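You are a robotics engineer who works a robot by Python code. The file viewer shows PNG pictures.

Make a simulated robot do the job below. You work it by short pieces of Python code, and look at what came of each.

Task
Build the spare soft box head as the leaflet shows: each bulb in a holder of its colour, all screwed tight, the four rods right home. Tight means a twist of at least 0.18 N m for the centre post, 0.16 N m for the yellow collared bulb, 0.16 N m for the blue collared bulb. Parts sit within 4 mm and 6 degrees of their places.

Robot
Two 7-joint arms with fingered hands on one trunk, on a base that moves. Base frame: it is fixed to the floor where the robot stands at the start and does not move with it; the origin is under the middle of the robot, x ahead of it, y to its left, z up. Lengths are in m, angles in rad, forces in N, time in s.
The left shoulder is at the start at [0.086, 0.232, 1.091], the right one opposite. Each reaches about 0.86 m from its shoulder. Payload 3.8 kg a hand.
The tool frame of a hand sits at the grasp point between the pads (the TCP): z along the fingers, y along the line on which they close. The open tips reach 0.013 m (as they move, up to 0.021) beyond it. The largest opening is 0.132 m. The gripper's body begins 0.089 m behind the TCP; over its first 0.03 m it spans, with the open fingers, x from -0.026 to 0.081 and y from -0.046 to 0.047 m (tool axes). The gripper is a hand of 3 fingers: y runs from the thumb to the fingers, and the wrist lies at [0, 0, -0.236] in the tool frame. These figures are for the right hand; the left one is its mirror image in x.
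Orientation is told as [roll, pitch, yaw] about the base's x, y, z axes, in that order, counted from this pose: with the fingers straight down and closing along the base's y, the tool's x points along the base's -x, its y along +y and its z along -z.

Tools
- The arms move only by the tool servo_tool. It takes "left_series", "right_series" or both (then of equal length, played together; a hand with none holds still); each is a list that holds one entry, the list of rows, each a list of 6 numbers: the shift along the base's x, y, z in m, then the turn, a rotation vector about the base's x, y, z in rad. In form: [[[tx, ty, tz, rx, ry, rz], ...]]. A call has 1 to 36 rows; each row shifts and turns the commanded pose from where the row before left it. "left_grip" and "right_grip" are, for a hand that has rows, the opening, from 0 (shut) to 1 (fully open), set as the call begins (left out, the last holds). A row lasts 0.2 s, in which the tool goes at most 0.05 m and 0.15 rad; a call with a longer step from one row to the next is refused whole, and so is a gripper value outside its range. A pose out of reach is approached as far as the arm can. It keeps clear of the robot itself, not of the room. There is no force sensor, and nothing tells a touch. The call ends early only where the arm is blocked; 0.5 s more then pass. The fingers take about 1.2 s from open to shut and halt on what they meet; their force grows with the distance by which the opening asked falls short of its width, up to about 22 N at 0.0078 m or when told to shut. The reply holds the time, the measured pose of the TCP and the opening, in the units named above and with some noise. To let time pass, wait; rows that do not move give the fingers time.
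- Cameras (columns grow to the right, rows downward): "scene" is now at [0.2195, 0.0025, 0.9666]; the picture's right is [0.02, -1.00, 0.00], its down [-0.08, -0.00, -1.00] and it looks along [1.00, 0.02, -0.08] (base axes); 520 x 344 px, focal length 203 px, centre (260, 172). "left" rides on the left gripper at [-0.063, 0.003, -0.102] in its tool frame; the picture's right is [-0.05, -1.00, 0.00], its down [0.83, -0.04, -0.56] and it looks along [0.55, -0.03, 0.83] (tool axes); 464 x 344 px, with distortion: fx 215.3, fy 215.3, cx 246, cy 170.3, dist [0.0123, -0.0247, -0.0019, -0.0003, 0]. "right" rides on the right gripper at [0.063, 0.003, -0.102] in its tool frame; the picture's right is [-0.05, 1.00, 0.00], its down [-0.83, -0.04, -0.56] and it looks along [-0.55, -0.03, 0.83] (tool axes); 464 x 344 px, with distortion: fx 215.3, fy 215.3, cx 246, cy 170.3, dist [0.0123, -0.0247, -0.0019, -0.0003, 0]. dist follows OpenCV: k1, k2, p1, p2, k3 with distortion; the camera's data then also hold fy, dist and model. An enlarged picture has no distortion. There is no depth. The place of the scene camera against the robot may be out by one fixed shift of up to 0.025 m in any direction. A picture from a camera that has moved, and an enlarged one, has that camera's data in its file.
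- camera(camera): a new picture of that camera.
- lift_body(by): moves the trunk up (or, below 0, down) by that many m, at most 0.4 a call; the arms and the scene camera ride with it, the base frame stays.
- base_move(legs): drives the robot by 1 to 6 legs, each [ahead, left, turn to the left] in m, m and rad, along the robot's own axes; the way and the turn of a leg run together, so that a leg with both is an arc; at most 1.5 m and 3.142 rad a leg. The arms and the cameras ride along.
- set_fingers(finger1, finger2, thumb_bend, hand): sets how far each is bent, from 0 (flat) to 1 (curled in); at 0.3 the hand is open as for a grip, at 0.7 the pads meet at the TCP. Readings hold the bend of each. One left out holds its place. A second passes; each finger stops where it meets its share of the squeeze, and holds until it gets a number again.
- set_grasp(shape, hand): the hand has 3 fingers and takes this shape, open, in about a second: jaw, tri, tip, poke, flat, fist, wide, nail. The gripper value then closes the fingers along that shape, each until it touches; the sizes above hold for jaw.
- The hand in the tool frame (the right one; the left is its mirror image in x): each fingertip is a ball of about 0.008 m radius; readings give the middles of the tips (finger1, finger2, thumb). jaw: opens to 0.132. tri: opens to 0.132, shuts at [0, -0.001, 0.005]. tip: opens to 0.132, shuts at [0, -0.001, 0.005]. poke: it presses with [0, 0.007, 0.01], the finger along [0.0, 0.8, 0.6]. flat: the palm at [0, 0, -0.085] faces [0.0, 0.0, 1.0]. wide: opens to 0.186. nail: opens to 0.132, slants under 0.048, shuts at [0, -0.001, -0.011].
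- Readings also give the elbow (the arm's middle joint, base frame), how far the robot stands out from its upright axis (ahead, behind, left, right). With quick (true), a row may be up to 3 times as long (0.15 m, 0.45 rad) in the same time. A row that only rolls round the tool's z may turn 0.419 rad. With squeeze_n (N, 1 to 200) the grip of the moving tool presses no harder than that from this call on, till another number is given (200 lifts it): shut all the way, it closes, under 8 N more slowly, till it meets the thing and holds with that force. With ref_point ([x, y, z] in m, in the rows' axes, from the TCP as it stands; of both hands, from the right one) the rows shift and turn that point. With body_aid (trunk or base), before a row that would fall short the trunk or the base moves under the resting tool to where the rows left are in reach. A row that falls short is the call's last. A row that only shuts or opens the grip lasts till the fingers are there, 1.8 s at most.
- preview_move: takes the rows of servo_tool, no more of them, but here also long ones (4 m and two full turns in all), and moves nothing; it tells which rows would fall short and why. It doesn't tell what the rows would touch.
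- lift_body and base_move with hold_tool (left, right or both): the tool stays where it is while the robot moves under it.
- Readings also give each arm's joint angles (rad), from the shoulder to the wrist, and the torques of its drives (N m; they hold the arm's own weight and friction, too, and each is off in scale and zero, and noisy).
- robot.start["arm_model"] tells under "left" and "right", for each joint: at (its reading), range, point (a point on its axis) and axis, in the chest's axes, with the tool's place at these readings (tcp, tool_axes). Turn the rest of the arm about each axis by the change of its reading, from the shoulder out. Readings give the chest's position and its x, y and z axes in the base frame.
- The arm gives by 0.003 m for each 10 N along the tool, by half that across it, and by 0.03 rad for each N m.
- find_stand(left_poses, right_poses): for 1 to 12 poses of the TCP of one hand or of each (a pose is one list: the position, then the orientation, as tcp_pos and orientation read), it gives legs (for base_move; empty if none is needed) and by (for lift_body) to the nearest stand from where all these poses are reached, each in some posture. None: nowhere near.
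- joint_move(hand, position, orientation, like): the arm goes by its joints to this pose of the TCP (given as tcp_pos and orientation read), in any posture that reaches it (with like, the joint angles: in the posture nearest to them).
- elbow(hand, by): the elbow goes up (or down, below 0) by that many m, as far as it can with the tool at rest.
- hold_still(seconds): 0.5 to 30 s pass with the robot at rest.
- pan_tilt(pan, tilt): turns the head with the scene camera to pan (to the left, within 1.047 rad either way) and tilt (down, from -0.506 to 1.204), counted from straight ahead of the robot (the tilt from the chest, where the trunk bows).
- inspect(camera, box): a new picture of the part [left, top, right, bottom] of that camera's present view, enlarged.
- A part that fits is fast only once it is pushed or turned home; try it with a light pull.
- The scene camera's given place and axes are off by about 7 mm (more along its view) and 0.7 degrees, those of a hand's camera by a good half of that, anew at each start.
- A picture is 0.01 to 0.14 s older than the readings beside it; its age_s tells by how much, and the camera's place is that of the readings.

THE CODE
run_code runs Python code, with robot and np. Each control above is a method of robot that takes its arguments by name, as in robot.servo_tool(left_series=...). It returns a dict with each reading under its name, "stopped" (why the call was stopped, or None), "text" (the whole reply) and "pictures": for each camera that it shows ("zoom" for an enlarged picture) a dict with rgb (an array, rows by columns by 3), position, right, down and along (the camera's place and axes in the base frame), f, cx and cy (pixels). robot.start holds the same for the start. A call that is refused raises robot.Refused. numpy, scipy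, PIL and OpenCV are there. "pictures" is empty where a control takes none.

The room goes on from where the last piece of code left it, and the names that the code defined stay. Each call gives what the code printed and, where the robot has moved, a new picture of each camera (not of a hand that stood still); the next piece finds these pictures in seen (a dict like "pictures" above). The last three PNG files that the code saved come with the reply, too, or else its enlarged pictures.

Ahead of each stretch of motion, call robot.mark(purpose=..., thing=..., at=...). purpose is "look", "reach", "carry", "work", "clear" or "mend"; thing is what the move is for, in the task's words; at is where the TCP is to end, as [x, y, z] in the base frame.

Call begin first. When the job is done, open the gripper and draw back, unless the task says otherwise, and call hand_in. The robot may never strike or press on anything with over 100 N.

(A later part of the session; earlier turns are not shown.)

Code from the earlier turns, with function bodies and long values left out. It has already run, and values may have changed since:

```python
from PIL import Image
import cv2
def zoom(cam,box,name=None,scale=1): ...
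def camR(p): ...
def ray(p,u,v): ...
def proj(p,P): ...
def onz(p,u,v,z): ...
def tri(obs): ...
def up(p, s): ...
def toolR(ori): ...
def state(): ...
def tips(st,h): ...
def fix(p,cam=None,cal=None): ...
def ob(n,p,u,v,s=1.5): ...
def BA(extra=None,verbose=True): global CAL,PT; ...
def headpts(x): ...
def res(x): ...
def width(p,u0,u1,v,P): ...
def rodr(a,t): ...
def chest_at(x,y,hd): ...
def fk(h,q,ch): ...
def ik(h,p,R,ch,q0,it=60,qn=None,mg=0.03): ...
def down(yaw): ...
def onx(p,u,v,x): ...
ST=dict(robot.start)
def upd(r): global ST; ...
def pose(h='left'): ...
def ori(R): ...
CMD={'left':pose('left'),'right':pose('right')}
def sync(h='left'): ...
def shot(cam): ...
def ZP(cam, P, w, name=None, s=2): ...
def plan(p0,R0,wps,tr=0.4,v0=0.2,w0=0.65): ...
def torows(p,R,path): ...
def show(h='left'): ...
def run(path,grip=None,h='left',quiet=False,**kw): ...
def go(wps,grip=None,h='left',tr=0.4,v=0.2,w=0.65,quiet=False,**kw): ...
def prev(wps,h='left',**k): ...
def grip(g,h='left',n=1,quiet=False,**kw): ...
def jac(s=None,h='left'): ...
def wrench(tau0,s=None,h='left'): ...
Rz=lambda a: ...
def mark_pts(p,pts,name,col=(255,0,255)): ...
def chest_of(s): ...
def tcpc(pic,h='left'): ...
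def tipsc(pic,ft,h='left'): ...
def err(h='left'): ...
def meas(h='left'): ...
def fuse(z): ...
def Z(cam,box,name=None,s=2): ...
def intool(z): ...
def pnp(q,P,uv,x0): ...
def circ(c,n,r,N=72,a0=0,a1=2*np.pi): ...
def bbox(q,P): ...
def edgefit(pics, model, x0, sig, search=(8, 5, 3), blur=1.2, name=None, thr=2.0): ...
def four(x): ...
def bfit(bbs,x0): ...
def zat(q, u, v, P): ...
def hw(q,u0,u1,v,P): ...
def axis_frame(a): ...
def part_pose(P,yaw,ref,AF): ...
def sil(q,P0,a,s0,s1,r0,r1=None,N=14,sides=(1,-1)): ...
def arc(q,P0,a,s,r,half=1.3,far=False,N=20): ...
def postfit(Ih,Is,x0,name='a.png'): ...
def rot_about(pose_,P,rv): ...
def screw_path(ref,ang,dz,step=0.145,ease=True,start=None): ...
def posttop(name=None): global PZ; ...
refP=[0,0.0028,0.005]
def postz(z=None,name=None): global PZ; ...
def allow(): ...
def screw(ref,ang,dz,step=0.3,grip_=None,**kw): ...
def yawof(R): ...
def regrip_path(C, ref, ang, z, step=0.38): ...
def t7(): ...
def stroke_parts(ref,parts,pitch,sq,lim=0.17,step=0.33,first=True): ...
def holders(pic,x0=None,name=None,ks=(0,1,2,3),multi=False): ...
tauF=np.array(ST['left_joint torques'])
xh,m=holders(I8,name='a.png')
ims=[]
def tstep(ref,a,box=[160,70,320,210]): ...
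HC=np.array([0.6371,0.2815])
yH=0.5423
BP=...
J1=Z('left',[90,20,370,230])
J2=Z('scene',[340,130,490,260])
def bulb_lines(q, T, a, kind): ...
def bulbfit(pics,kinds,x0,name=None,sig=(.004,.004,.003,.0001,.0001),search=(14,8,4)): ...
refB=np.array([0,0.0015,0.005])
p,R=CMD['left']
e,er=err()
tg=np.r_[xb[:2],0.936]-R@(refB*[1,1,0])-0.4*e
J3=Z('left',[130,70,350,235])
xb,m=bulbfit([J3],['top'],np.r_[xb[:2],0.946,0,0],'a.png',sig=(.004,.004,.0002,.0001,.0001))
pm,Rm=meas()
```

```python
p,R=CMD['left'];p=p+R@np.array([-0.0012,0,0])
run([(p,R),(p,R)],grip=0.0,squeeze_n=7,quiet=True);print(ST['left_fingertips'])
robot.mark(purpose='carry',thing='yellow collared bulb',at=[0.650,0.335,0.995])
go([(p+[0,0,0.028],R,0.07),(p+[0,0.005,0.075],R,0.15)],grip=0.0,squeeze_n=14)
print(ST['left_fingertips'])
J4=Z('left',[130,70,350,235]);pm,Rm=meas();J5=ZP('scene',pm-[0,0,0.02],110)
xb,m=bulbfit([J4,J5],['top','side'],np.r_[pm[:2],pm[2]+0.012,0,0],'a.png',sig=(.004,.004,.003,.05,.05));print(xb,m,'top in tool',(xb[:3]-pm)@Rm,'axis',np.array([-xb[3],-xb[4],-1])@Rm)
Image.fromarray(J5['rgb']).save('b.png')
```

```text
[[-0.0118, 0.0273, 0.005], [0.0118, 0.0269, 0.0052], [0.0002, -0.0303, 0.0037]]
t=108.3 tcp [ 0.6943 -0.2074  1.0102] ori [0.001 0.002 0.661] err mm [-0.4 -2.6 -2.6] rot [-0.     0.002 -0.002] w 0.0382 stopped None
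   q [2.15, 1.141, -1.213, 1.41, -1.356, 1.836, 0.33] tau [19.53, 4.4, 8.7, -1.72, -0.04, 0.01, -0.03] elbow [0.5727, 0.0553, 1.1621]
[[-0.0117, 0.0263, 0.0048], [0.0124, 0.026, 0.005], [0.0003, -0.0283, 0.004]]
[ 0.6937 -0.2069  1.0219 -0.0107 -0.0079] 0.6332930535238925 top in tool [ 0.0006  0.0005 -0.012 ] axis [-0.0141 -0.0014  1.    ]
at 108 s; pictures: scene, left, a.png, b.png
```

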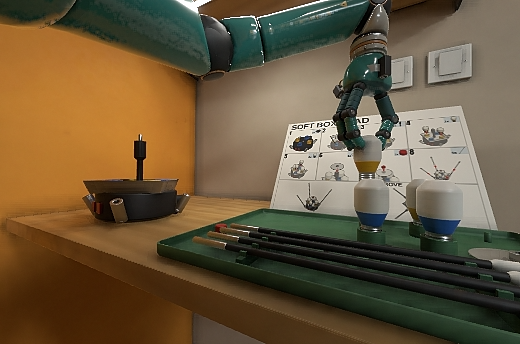

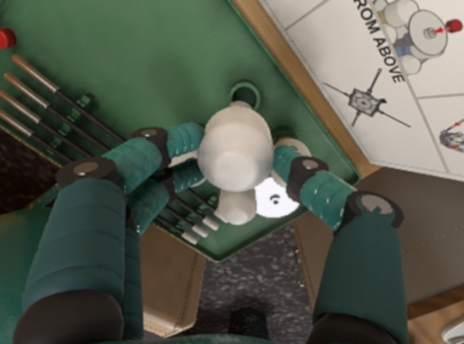

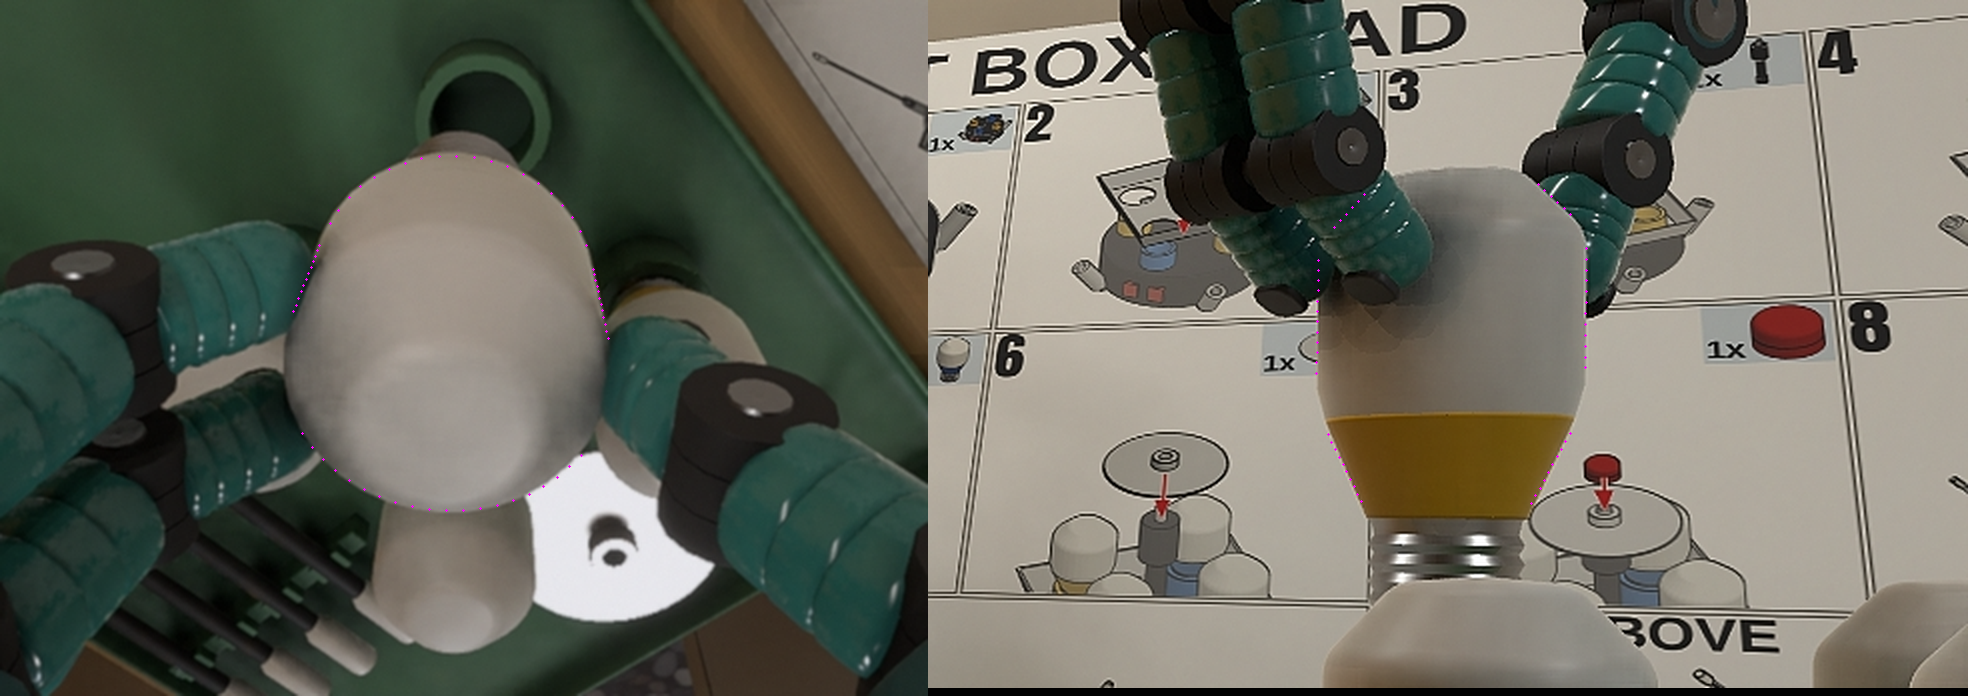

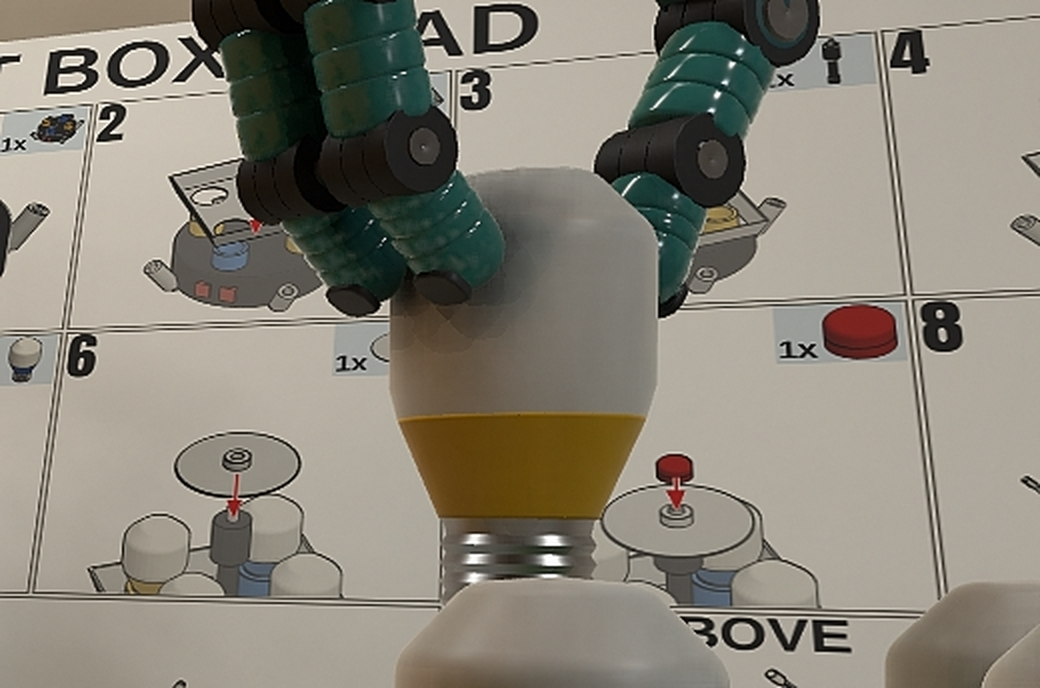

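```python
def onplane(q,u,v,P,n):
    o,d=ray(q,u,v);return o+d*((P-o)@n)/(d@n)
j5=fix(J5)
for n,u,v,x in [('f2 dist',424,146,0.0225),('th dist',712,159,0.011),('th mid',785,13,0.012)]:
    print(n,(onplane(j5,u,v,pm+Rm[:,0]*x,Rm[:,0])-pm)@Rm)
q=intool(J4)
for n,u,v,x in [('f1 dist',82,262,-0.0225),('th dist',761,397,-0.011)]:print(n,onplane(q,u,v,np.array([x,0,0]),np.array([1,0,0])))
Jf=Z('left',[0,0,464,344],'a.png');q=intool(Jf)
```

```text
f2 dist [ 0.0225  0.0438 -0.0104]
th dist [ 0.011  -0.0345 -0.0157]
th mid [ 0.012  -0.0515 -0.0449]
f1 dist [-0.0225  0.0393 -0.016 ]
th dist [-0.011  -0.0355 -0.0183]
at 108 s; pictures: a.png
```

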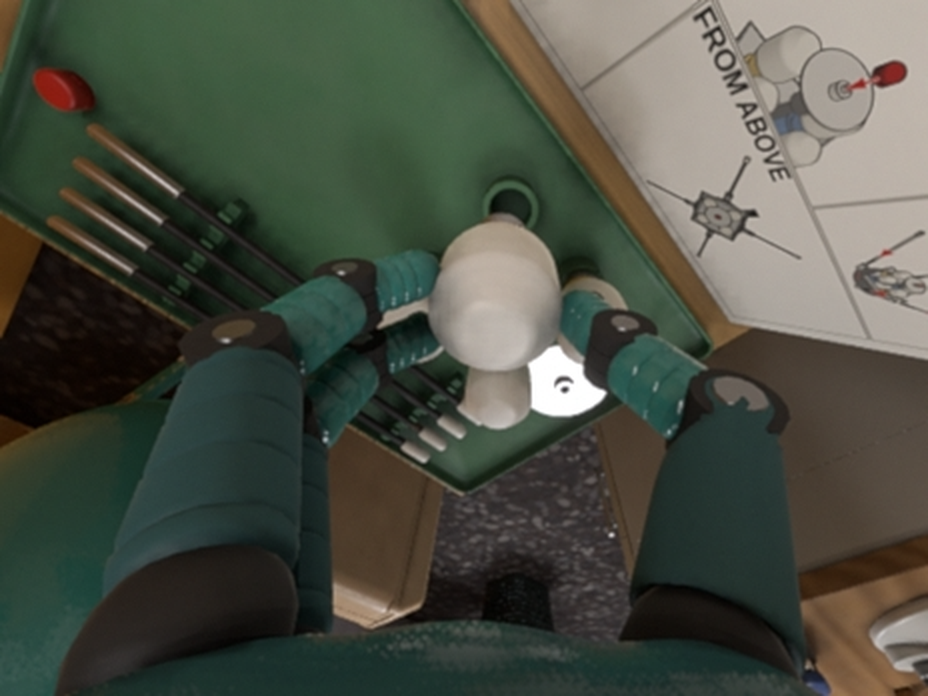

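```python
for n,u,v,x in [('f1 mid',232,330,-0.0235),('th mid',742,393,-0.012)]:print(n,onplane(q,u,v,np.array([x,0,0]),np.array([1,0,0])))
def finger_spheres(op=0.0):
    # op: extra opening per side; returns centres (tool) and radii
    S=[]
    for xs,chain in [((-0.012,0.012),[(0.0265+op,0.005),(0.042+0.8*op,-0.013),(0.053+0.3*op,-0.045),(0.028,-0.09)]),((0,),[(-0.0285-op,0.004),(-0.0355-0.8*op,-0.017),(-0.052-0.3*op,-0.045),(-0.028,-0.09)])]:
        for x in xs:
            ch=np.array(chain)
            for i,r in enumerate((0.0085,0.0095,0.011)):
                for t in np.linspace(0,1,7):S.append((x,*(ch[i]*(1-t)+ch[i+1]*t),r))
            for i in(1,2):
                for dx in(-0.006,0.006):S.append((x+dx,*ch[i],0.0085+0.001*i))
            S.append((x,ch[0][0]+np.sign(ch[0][0])*0.005,ch[0][1]+0.004,0.005))
    return np.array(S)
def dcyl(P,c,r,z0,z1):
    dr=np.linalg.norm(P[:,:2]-c[:2],axis=1)-r;dz=np.maximum(z0-P[:,2],P[:,2]-z1);return np.where((dr>0)&(dz>0),np.hypot(dr,dz),np.maximum(dr,dz))
def dbulb(P,c,zt):
    return np.min([dcyl(P,c,r,zt-0.045,zt-s) for s,r in[(0,0.012),(0.003,0.0147),(0.006,0.0175),(0.009,0.020),(0.012,0.0225)]],0)
ZT=1.003
for op in(0,0.004):
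    S=finger_spheres(op);print('op',op)
    for phi in range(300+20,200,-10):
        yaw=np.radians(90+phi);R=down(yaw);P=np.array([0.055,0,ZT-0.012])+(S[:,:3]-[0,0.001,0])@R.T
        dp=np.minimum(dcyl(P,np.zeros(2),0.0125,0.987,1.026),dcyl(P,np.zeros(2),0.0036,1.02,1.042))-S[:,3]
        dn=np.minimum(dbulb(P,np.array([0,0.055]),ZT),dbulb(P,np.array([0,-0.055]),ZT))-S[:,3]
        print(phi,'post %.1f nb %.1f'%(dp.min()*1e3,dn.min()*1e3),end=' | ')
    print()
```

```text
f1 mid [-0.0235  0.0478 -0.0477]
th mid [-0.012  -0.0531 -0.0463]
op 0
320 post -4.6 nb 9.6 | 310 post 2.8 nb 9.6 | 300 post 10.6 nb 7.9 | 290 post 18.3 nb 6.9 | 280 post 24.1 nb 8.5 | 270 post 29.0 nb 11.9 | 260 post 33.2 nb 17.2 | 250 post 27.0 nb 17.4 | 240 post 20.6 nb 15.7 | 230 post 14.2 nb 14.9 | 220 post 7.9 nb 14.9 | 210 post 2.2 nb 15.7 | 
op 0.004
320 post -4.5 nb 7.1 | 310 post 3.7 nb 7.1 | 300 post 12.0 nb 5.4 | 290 post 20.1 nb 4.8 | 280 post 25.7 nb 6.9 | 270 post 31.2 nb 11.1 | 260 post 34.8 nb 17.1 | 250 post 28.2 nb 15.5 | 240 post 21.4 nb 13.4 | 230 post 14.4 nb 11.5 | 220 post 7.5 nb 11.5 | 210 post 0.9 nb 13.4 |
at 108 s; pictures: none, as the robot has not moved
```

```python
def holder(k):
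    a=yH+np.pi/4+k*np.pi/2;return np.r_[HC+0.055*np.array([np.cos(a),np.sin(a)]),0.937],a
Hk,th=holder(0);y0=th+np.radians(90+304-360);print(Hk,np.degrees(y0))
rb=np.array([0,0.0005,0.078])
pg,Rg=part_pose(Hk+[0,0,0.008],y0,rb,np.eye(3))
wp=[((0.70,-0.10,1.06),down(np.radians(50))),((0.712,0.27,1.065),down(np.radians(100))),((0.69,0.335,1.065),Rg),(np.r_[pg[:2],1.062],Rg,0.12),(pg,Rg,0.08)]
prev(wp);go(wp,v=0.22)
K1=Z('left',[90,20,390,240],'a.png');K2=Z('scene',[75,125,185,205],'b.png')
```

```text
[0.6503 0.3349 0.937 ] 110.07150122994454
every row is in reach
left fingertips at the last pose, as now bent (base frame): [[0.622, 0.337, 1.015], [0.63, 0.314, 1.015], [0.677, 0.344, 1.016]]
t=112.3 tcp [0.6512 0.3344 1.0203] ori [ 0.    -0.005  1.915] err mm [ 0.4 -0.7 -2.7] rot [ 0.005  0.002 -0.006] w 0.0381 stopped None
   q [2.059, 2.197, -1.443, 1.285, -1.389, 1.85, 0.36] tau [1.76, 0.49, 8.17, -1.11, 0.0, -0.07, -0.12] elbow [0.3646, 0.3102, 1.1701]
at 112 s; pictures: scene, left, a.png, b.png
```

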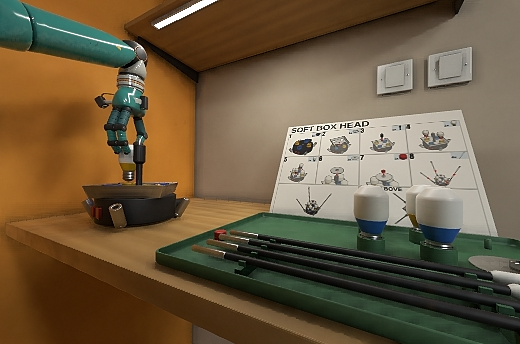

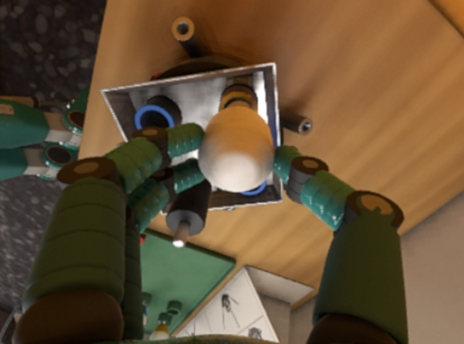

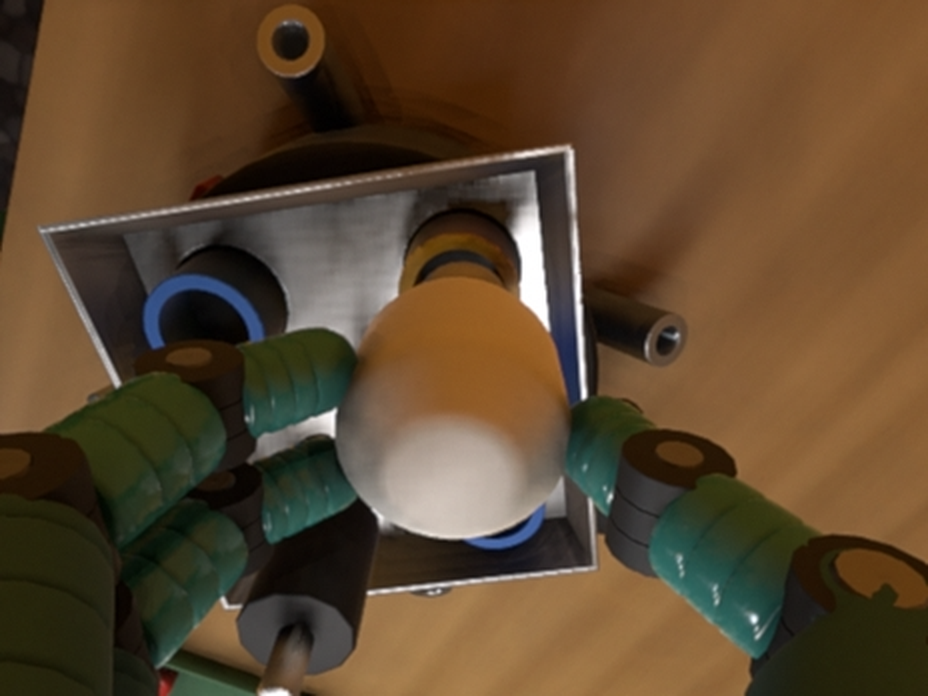

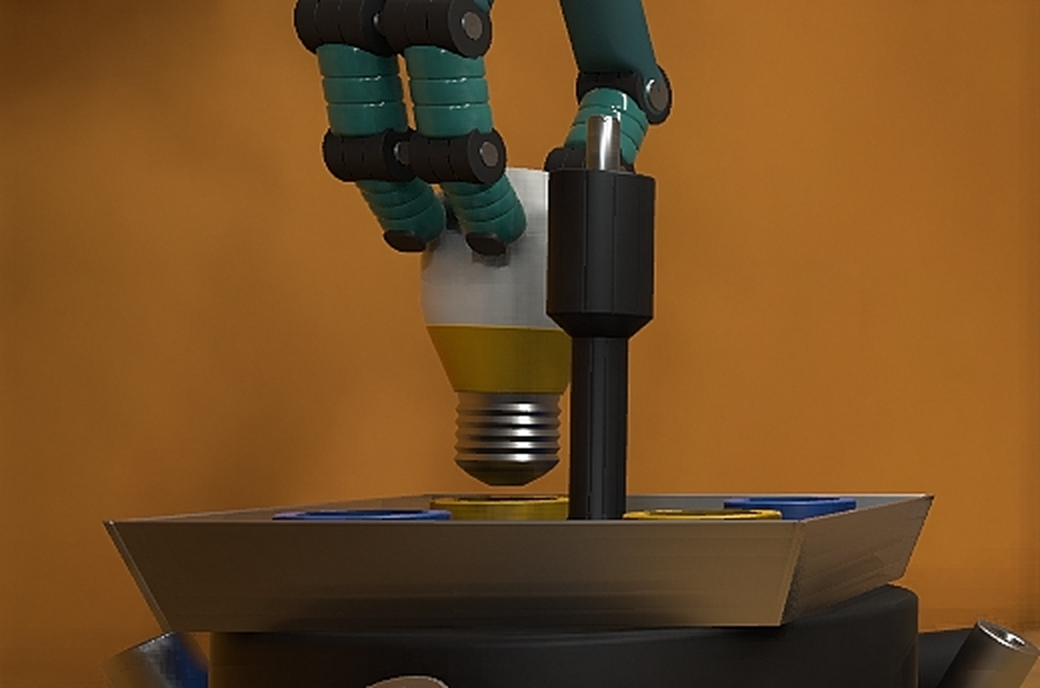

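```python
def visible(q,P,occ):
    # drop points hidden by vertical cylinders (c,r,z0,z1)
    o=q['position'];ok=np.ones(len(P),bool)
    for c,r,z0,z1 in occ:
        t=np.linspace(0.02,0.985,120)[:,None,None];X=o+(P-o)[None]*t
        ok&=~((np.linalg.norm(X[...,:2]-c[:2],axis=-1)<r)&(X[...,2]>z0)&(X[...,2]<z1)).any(0)
    return ok
def bulb_lines(q,T,a,kind):
    a=np.array(a,float)/np.linalg.norm(a)
    L=sil(q,T,a,0.026,0.038,0.0225,N=8)
    if kind=='side':L+=sil(q,T,a,0.049,0.062,0.0203,0.0143,N=12)+sil(q,T,a,0.067,0.083,0.0127,N=16)+sil(q,T,a,0.0865,0.091,0.0117,0.007,N=6)
    else:L+=[arc(q,T,a,0.0122,0.0223,1.1,far=True),arc(q,T,a,0.040,0.0224,1.1),arc(q,T,a,0.085,0.013,0.7,N=14)]
    return L
def align_bulb(k,name='a.png'):
    Hk,th=holder(k);pm,Rm=meas();T=pm+Rm@np.array([0,0.0005,-0.012])
    zh=Z('left',[160,65,320,205]);zs=ZP('scene',np.r_[Hk[:2],0.97],75)
    qh,qs=fix(zh),fix(zs)
    xb,m=edgefit([qh],lambda x,k:bulb_lines(qh,x[:3],[-x[3],-x[4],-1],'top'),np.r_[T,0,0],(.003,.003,.0005,.02,.02),search=(12,6,3))
    tip=xb[:3]+0.085*np.array([-xb[3],-xb[4],-1]);print('hand: bulb',xb,'base',tip,m)
    xo,m=edgefit([qh],lambda x,k:[arc(qh,np.r_[x,0.937],[0,0,1],0,r,h,N=30) for r,h in((0.0176,1.25),(0.0135,0.9))],Hk[:2],(.002,.002),search=(10,6,3));print('hand: holder',xo,'model',Hk,m)
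    print('hand offset mm',((xo-tip[:2])*1e3).round(1))
    v=(Hk-qs['position'])*[1,1,0];v/=np.linalg.norm(v);lat=np.array([v[1],-v[0],0])
    xs,m=edgefit([qs],lambda x,k:bulb_lines(qs,xb[:3]+lat*x[0]+[0,0,x[1]],-np.array([xb[3],xb[4],1])-lat*x[2],'side'),[0,0,0],(.003,.003,.03),search=(12,6,3))
    tips_=tip+lat*(xs[0]-0.085*xs[2]);print('scene: shift',xs,'base lateral to model holder mm',((Hk-tips_)@lat*1e3).round(1),'lat',lat,'tilt',(np.r_[xb[3:5],0]@lat+xs[2]).round(3))
    a=qh['rgb'].copy();b=qs['rgb'].copy()
    for im,q,L in[(a,qh,bulb_lines(qh,xb[:3],[-xb[3],-xb[4],-1],'top')+[circ(np.r_[xo,0.937],[0,0,1],0.0176)]),(b,qs,bulb_lines(qs,xb[:3]+lat*xs[0]+[0,0,xs[1]],-np.array([xb[3],xb[4],1])-lat*xs[2],'side')+[circ(holder(j)[0],[0,0,1],0.0176,24) for j in range(4)])]:
        for u in proj(q,np.vstack(L)):cv2.circle(im,(int(round(u[0])),int(round(u[1]))),1,(255,0,255),-1)
    Image.fromarray(np.hstack([a[:688],b[:688]])).save(name)
    return xb,tip,xo,lat,tips_
al=align_bulb(0)
```

```text
hand: bulb [ 0.6514  0.3333  1.0327  0.0058 -0.0073] base [0.6509 0.334  0.9477] 0.4075633724050327
hand: holder [0.6497 0.3335] model [0.6503 0.3349 0.937 ] 0.6467925506091519
hand offset mm [-1.2 -0.5]
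scene: shift [ 0.0007 -0.001   0.0104] base lateral to model holder mm -0.8 lat [ 0.8024 -0.5968  0.    ] tilt 0.019
at 112 s; pictures: a.png
```

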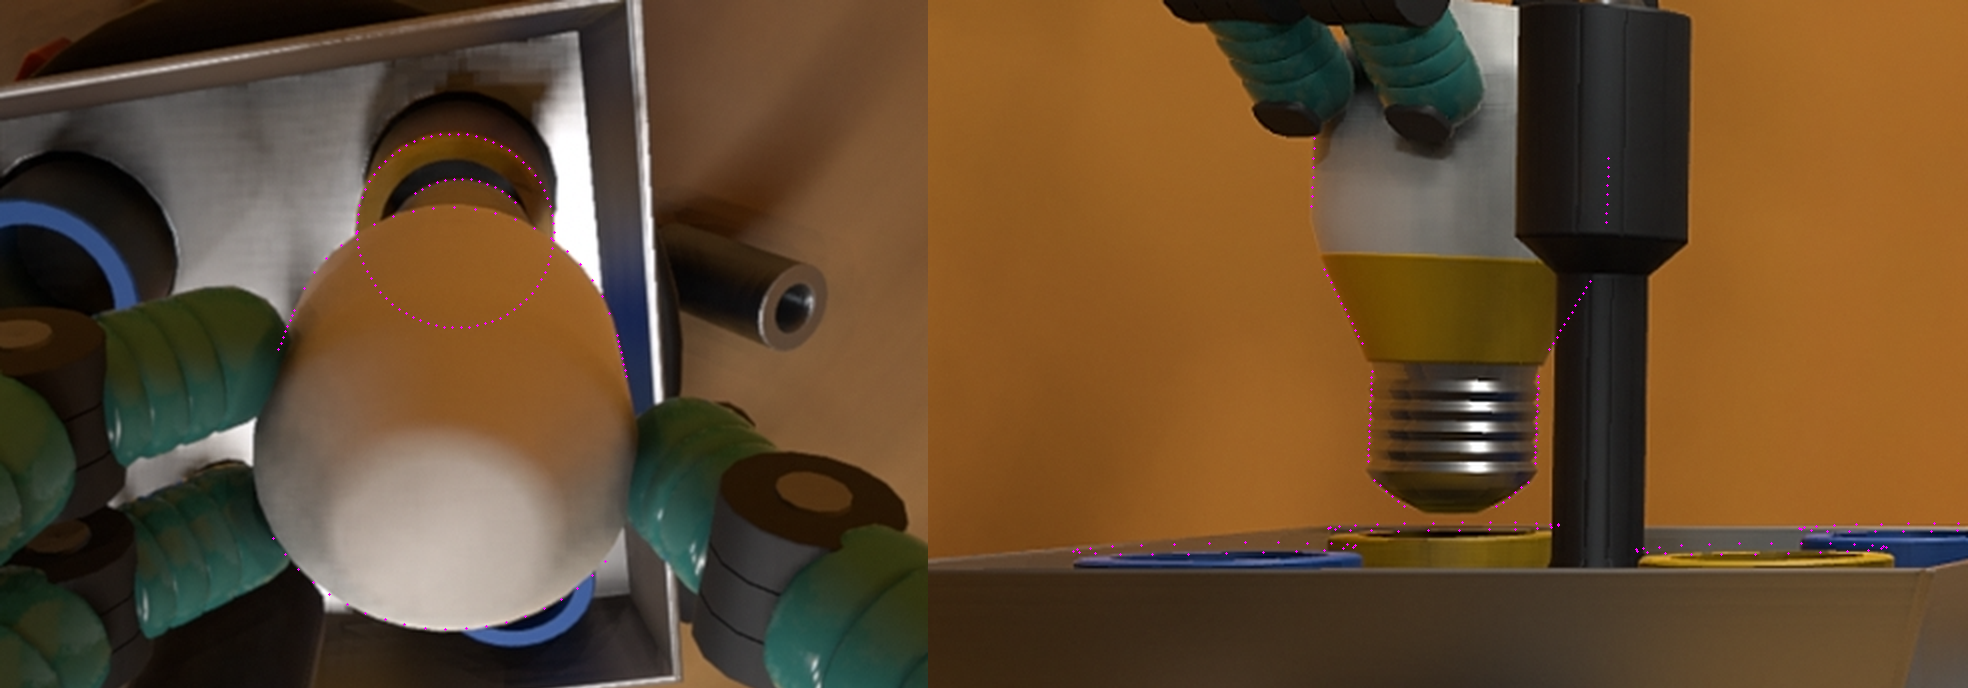

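```python
def lower_until(dzs,tau0,Fz=3.5,v=0.025):
    for dz in dzs:
        p,R=CMD['left'];go([(p+[0,0,-dz],R)],v=v,tr=0.2,quiet=True);w=wrench(tau0);print('dz',dz,'z',meas()[0].round(4),'W',w)
        if w[2]<-Fz:return True
    return False
def apply_align(al,tilt,shift,dz):
    xb,tip,xo,lat,tips_=al;t=np.r_[tilt,0]
    p,R=rot_about(CMD['left'],tip,np.cross(t,[0,0,1]))
    go([(p+np.r_[shift,-0.001],R,0.02),(p+np.r_[shift,-dz],R,0.04)],tr=0.2,quiet=True)
tau0=np.array(ST['left_joint torques'])
apply_align(al,[0.009,-0.009],[-0.0012,-0.0002],0.015);print(wrench(tau0),meas()[0])
K3=ZP('scene',np.r_[Hk[:2],0.97],75,'b.png');K4=Z('left',[160,65,320,205],'a.png')
```

```text
[1.37 0.12 0.71 0.   0.31 0.02] [0.6487 0.3353 1.0054]
at 114 s; pictures: scene, left, b.png, a.png
```

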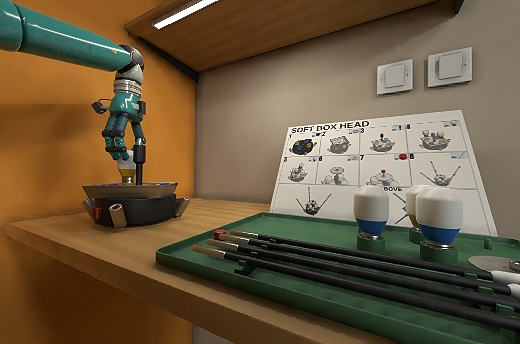

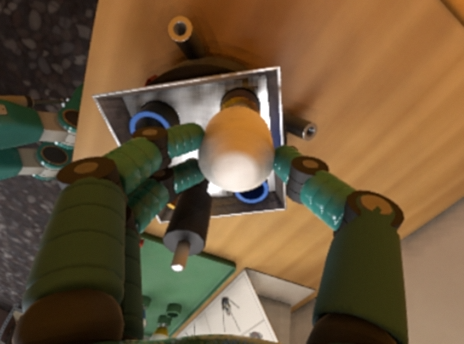

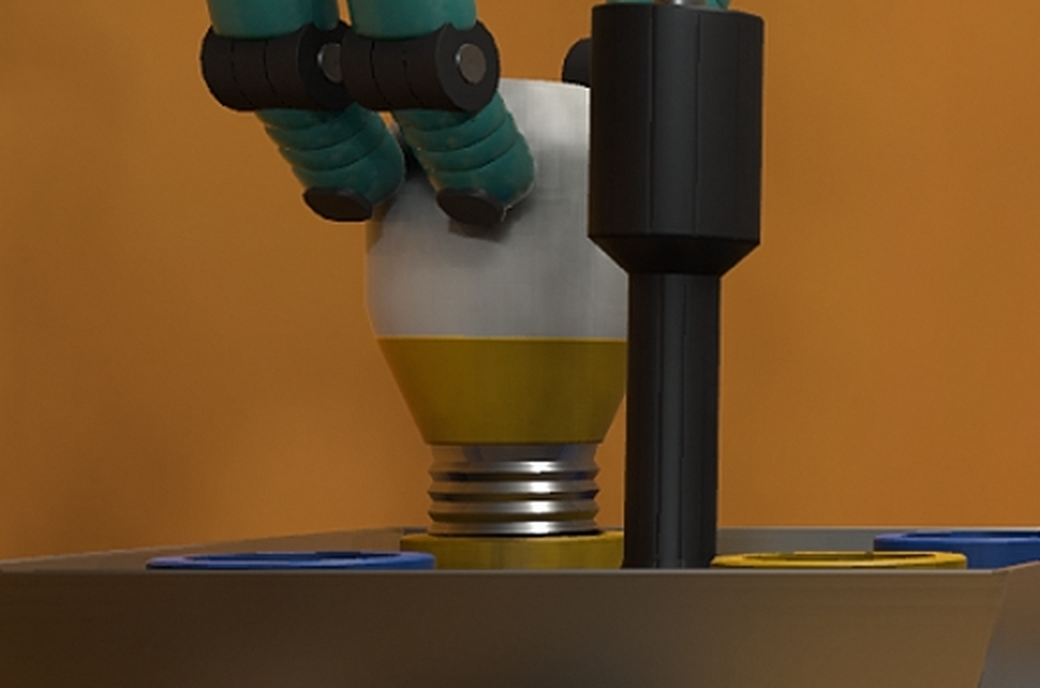

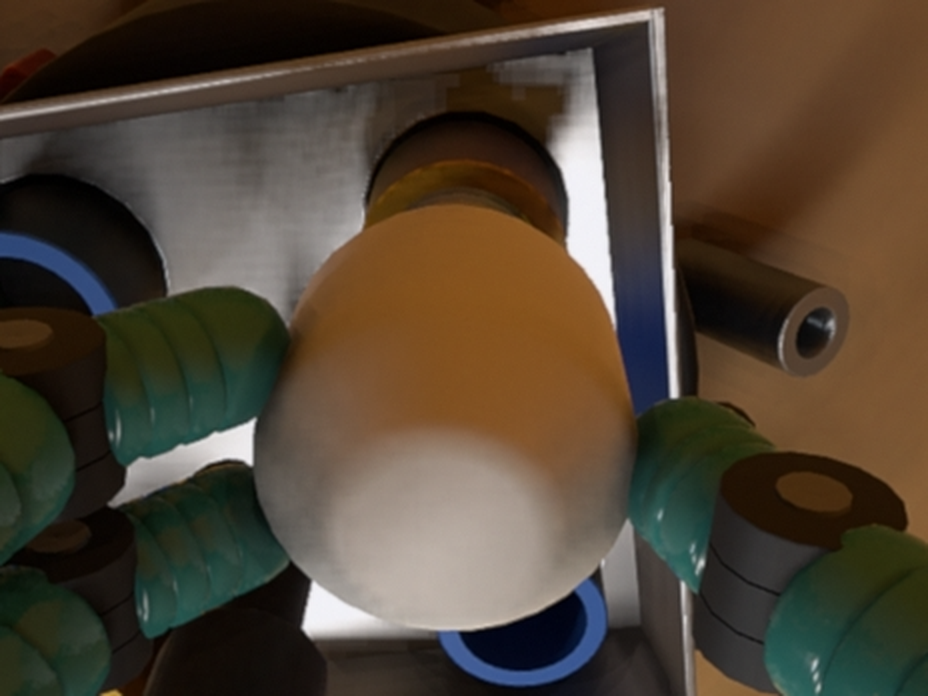

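```python
lower_until([0.004,0.003,0.003,0.003,0.003],tau0)
def bulbz(k,name=None,z0=None):
    # height of the bulb's top, from the collar's cone in the scene picture
    global BZ
    Hk,_=holder(k);z=ZP('scene',np.r_[Hk[:2],0.97],75);q=fix(z);v=(Hk-q['position'])*[1,1,0];v/=np.linalg.norm(v);lat=np.array([v[1],-v[0],0]);a=np.array([0,0,-1.])
    def mod(x,_):
        T=np.r_[Hk[:2],x[1]]+lat*x[0];return sil(q,T,a,0.049,0.062,0.0203,0.0143,N=12)+sil(q,T,a,0.028,0.038,0.0225,N=6)+[arc(q,T,a,0.0463,0.0214,1.0,N=30)]
    x,m=edgefit([q],mod,[0,z0 or meas()[0][2]+0.012],(.002,.004),search=(14,6,3),name=name);BZ=x[1];return x.round(4)
print(bulbz(0,'b.png'))
```

```text
dz 0.004 z [0.649  0.3342 1.0017] W [-1.11  1.55  0.26 -0.1   0.06  0.07]
dz 0.003 z [0.6498 0.3344 1.001 ] W [ -1.1    2.43 -10.49  -0.37  -0.07  -0.01]
[0.0004 1.0129]
at 115 s; pictures: scene, left, b.png
```

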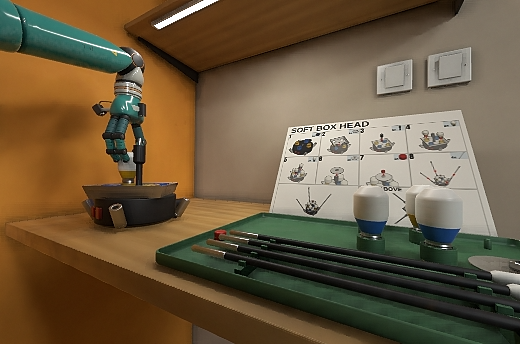

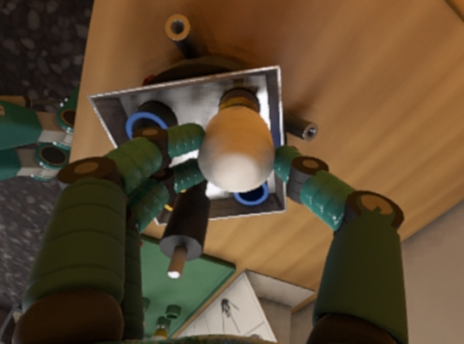

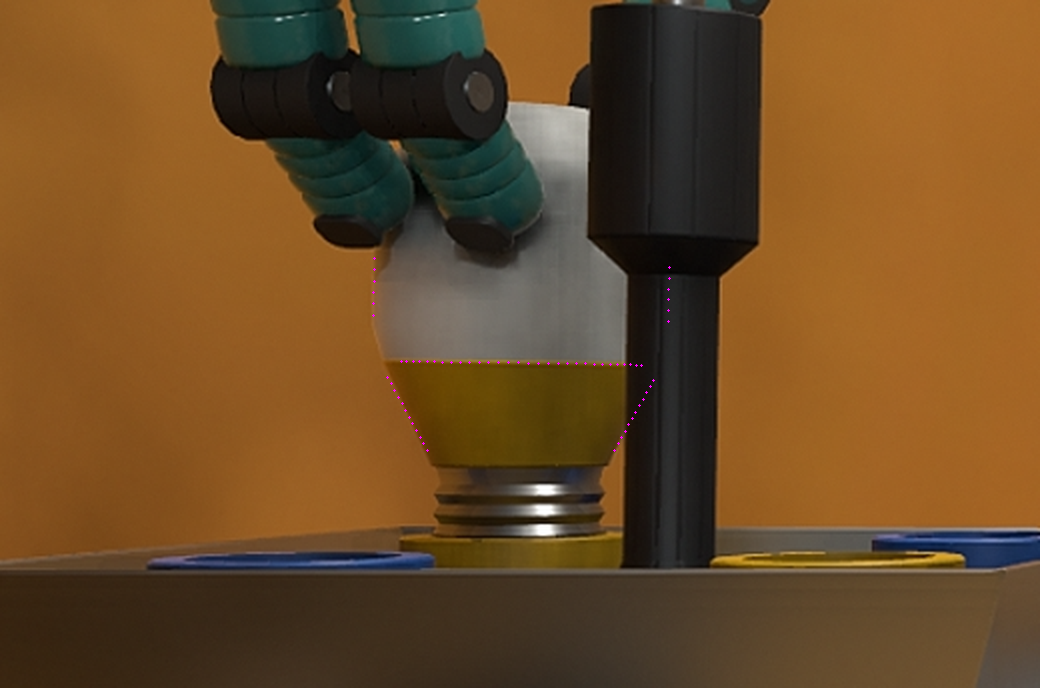

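```python
robot.mark(purpose='work',thing='yellow collared bulb',at=[0.650,0.3345,0.993])
refB=np.array([0,0.0005,0.005])
screw(refB,-1.5,-0.0002,0.3);print(wrench(tau0),bulbz(0,'b.png'))
K4=Z('left',[120,40,360,240],'a.png')
```

```text
t=116.6 tcp [0.6501 0.3341 0.9998] ori [-0.004  0.009  0.42 ] err mm [ 1.3 -0.8 -1. ] rot [ 0.002 -0.002 -0.001] w 0.038 stopped None
   q [2.068, 2.218, -1.506, 1.314, -1.361, 1.796, -1.134] tau [-0.17, -0.59, 5.6, -0.26, 0.44, 0.94, -0.15] elbow [0.3621, 0.3108, 1.1653]
[-3.04 -2.48 -7.3   0.14  0.29 -0.03] [0.0004 1.0119]
at 117 s; pictures: scene, left, b.png, a.png
```

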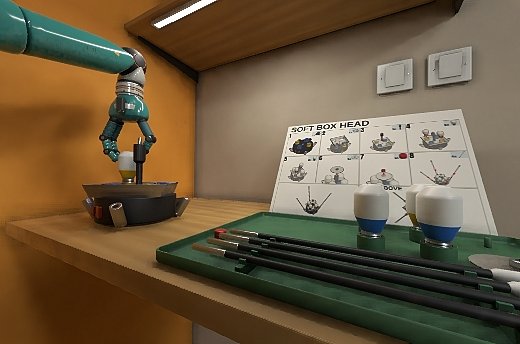

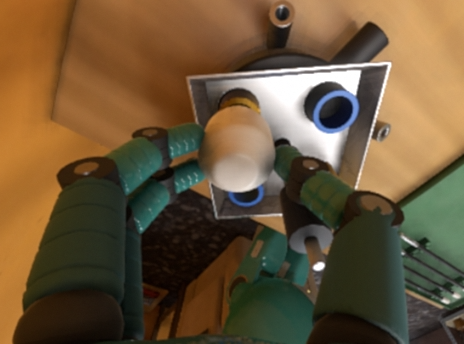

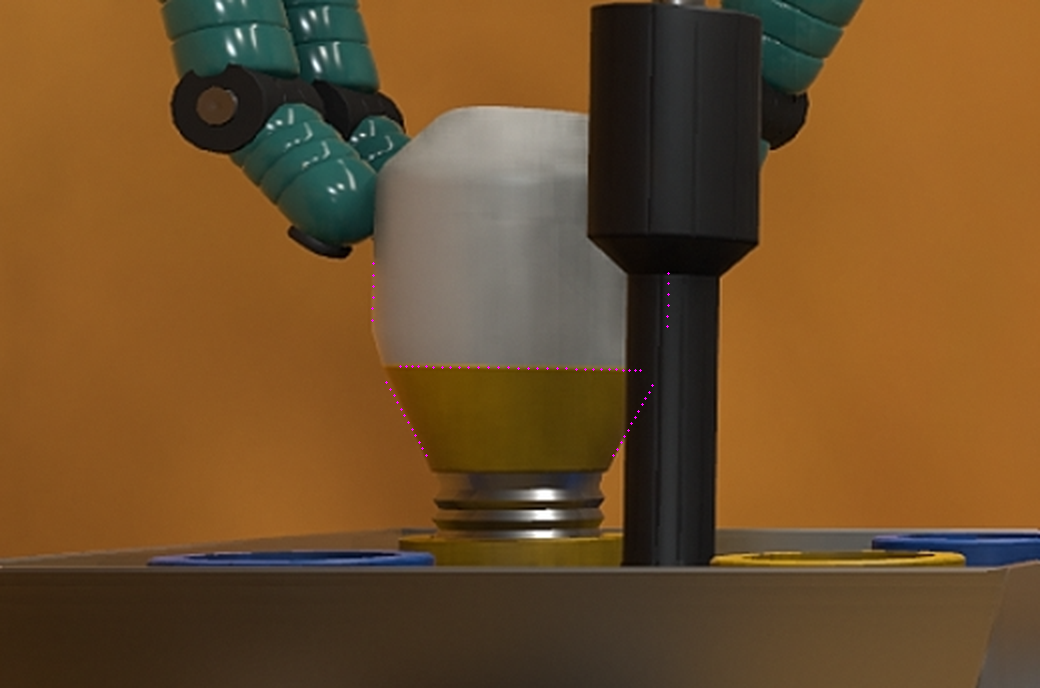

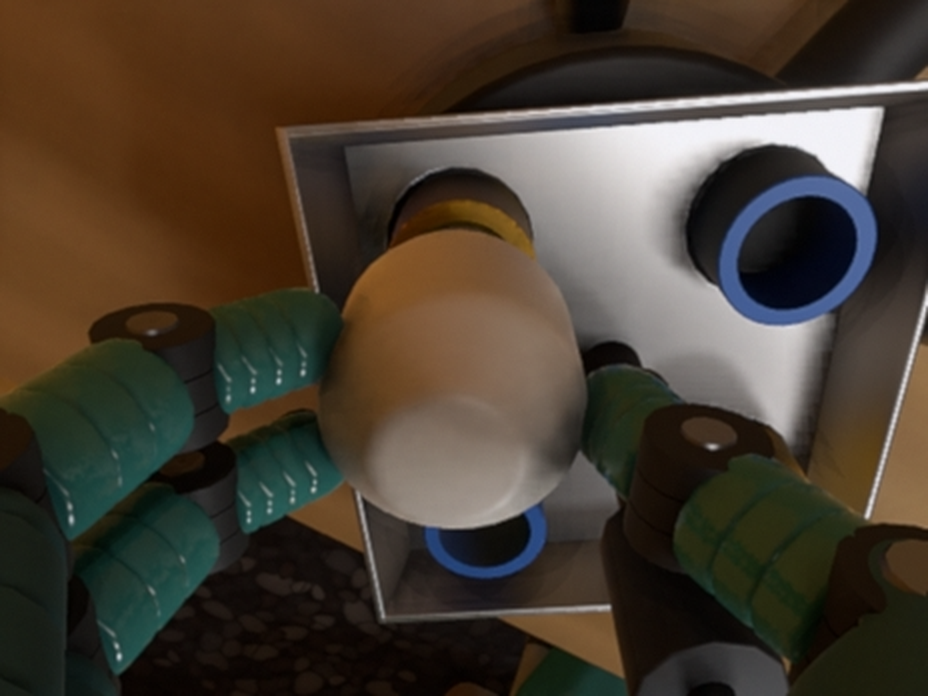

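```python
SW=1.5;PITCH=0.0037
def bulb_stroke(k,C,zoff,sq=8,ang=SW,back=SW,name=None):
    run(regrip_path(C,refB,back,BZ-0.0115-zoff,step=0.38),grip=0.27,quiet=True);tf=np.array(ST['left_joint torques']);e,_=err()
    zf=Z('left',[160,65,320,205]);q=intool(zf)
    xt,m=edgefit([q],lambda x,_:bulb_lines(q,np.r_[x,-0.0115],[0,0,1],'top')[:-1],[0,0.0005],(.003,.003),search=(14,6,3))
    z0=BZ
    ok=run([CMD['left']]+screw_path(refB,-ang,-PITCH*ang/2/np.pi,0.33),grip=0.0,squeeze_n=sq,quiet=True)
    bz=bulbz(k,name,z0-0.0008)
    print('free err',(e*1e3).round(1),'bulb in tool',(xt*1e3).round(1),'t7 free %.2f end %.2f'%(tf[6],t7()),'W',wrench(tf)[:3],'top',bz,'sank %.1f'%((z0-BZ)*1e3),'w',ST['left_gripper_width'],ok)
    return t7()
Ck=np.array([0.6497,0.3348])
for i in range(3):
    if bulb_stroke(0,Ck,-0.0027,name='b.png')<-0.25:break
```

```text
free err [ 0.6 -0.7 -2.7] bulb in tool [-0.3  0.5] t7 free -0.13 end -0.06 W [ 0.2   0.78 -1.15] top [0.0003 1.0111] sank 0.8 w 0.0383 True
free err [ 0.2 -1.4 -2.6] bulb in tool [-0.5  0.7] t7 free -0.12 end -0.15 W [ 2.21 -0.02  1.13] top [0.0006 1.0104] sank 0.7 w 0.0376 True
free err [ 1.1 -1.7 -1.9] bulb in tool [-0.8  0.8] t7 free -0.05 end -0.16 W [ 3.15 -0.26  2.25] top [0.0003 1.0095] sank 0.9 w 0.0382 True
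at 131 s; pictures: scene, b.png
```

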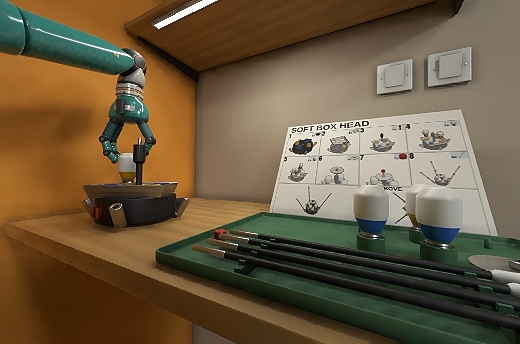

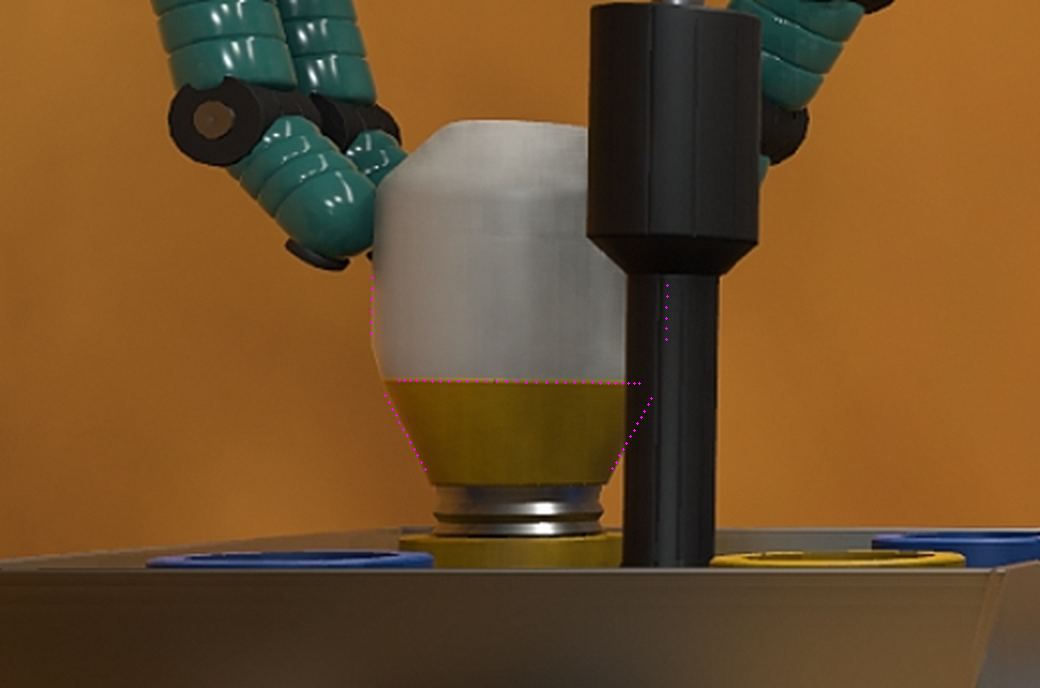

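```python
nst=4
for i in range(5):
    z0=BZ;t=bulb_stroke(0,Ck+[-0.0002,0],-0.0025,name='b.png');nst+=1
    if t<-0.23 or z0-BZ<0.0004:break
print(nst)
K4=Z('left',[120,40,360,240],'a.png')
```

```text
free err [ 0.9  0.1 -3.8] bulb in tool [-0.2  0.7] t7 free -0.05 end -0.15 W [-1.74 -1.89  1.23] top [0.0004 1.0087] sank 0.8 w 0.0374 True
free err [ 0.1 -0.7 -2.1] bulb in tool [-0.1  0.1] t7 free -0.04 end -0.14 W [0.68 0.12 1.25] top [0.0005 1.008 ] sank 0.7 w 0.0374 True
free err [ 0.6 -0.9 -3.3] bulb in tool [0.1 0.1] t7 free -0.06 end -0.11 W [-0.53  2.18  1.71] top [0.0004 1.007 ] sank 1.0 w 0.0373 True
free err [ 0.  -1.8 -3.1] bulb in tool [-0.1  0.2] t7 free -0.05 end -0.13 W [0.15 2.33 0.69] top [0.0004 1.0062] sank 0.8 w 0.0376 True
free err [ 0.5 -0.3 -4.3] bulb in tool [1.1 0.5] t7 free -0.03 end -0.16 W [-3.17  0.84  3.23] top [0.0004 1.0053] sank 1.0 w 0.0382 True
9
at 155 s; pictures: scene, left, b.png, a.png
```

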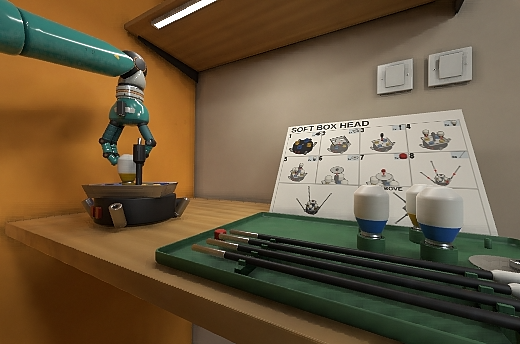

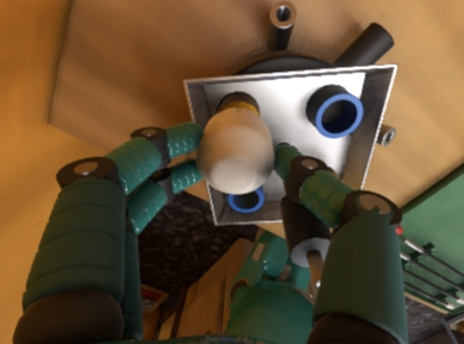

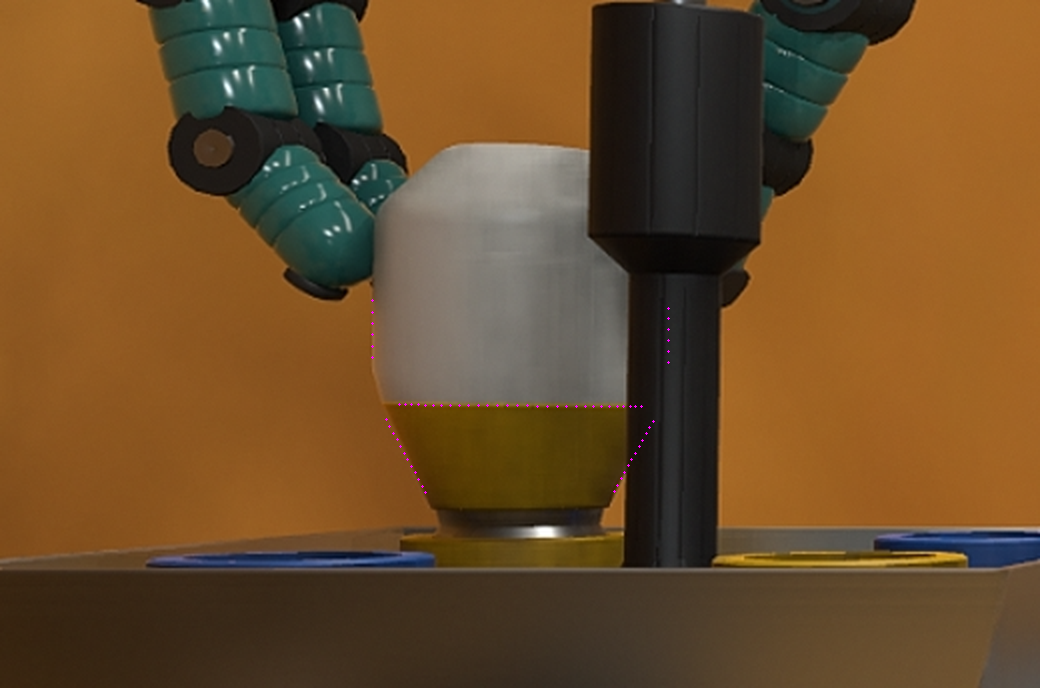

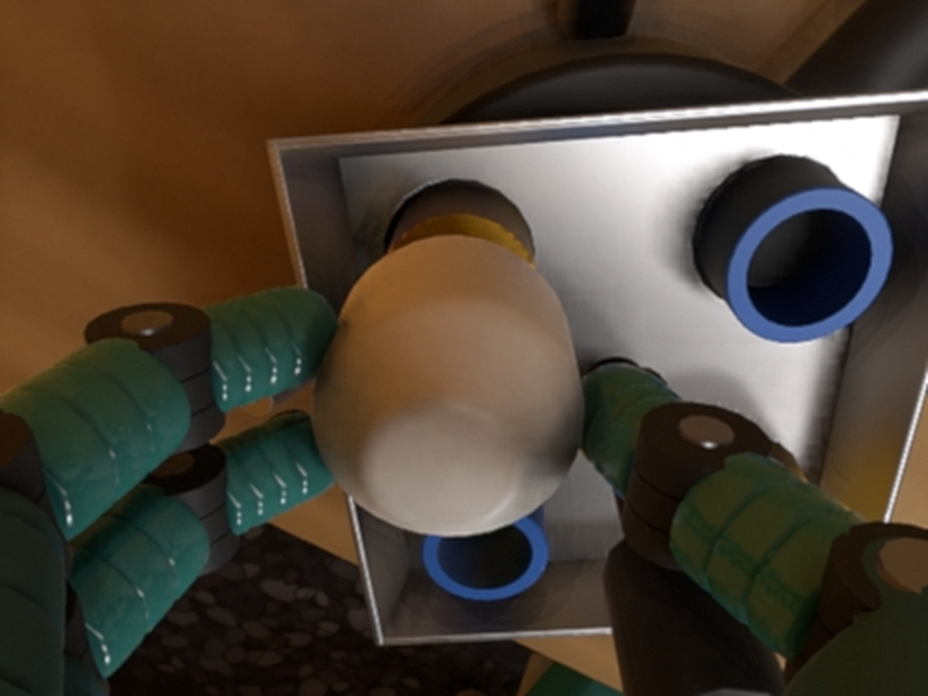

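```python
def bulb_end(k,C,zoff,parts,sq=8,press=0.001,lim=-0.25,name=None,back=SW):
    run(regrip_path(C,refB,back,BZ-0.0115-zoff,step=0.38),grip=0.27,quiet=True);global tf;tf=np.array(ST['left_joint torques']);print('free t7',t7(),'err',(err()[0]*1e3).round(1))
    done=0
    for i,a in enumerate(parts):
        z0=BZ;path=screw_path(refB,-a,-PITCH*a/2/np.pi-(press if i==0 else 0),0.3)
        if i==0:run([CMD['left']]+path,grip=0.0,squeeze_n=sq,quiet=True)
        else:run(path,quiet=True)
        bz=bulbz(k,name,z0-0.0003);done+=a
        print(' turned %.2f t7 %.2f'%(done,t7()),'W',wrench(tf)[:3],'top',bz,'tips y',[t[1] for t in ST['left_fingertips']])
        if t7()<lim:return done,True
    return done,False
print(bulb_end(0,Ck+[-0.0002,0],-0.003,[0.75,0.75],name='b.png'))
```

```text
free t7 -0.11 err [ 0.3 -1.3 -3.6]
 turned 0.75 t7 -0.15 W [-0.73 -0.27  1.02] top [0.0005 1.0049] tips y [0.0268, 0.027, -0.0288]
 turned 1.50 t7 -0.14 W [1.47 0.65 1.07] top [0.0004 1.0045] tips y [0.0268, 0.027, -0.0288]
(1.5, False)
at 161 s; pictures: scene, b.png
```

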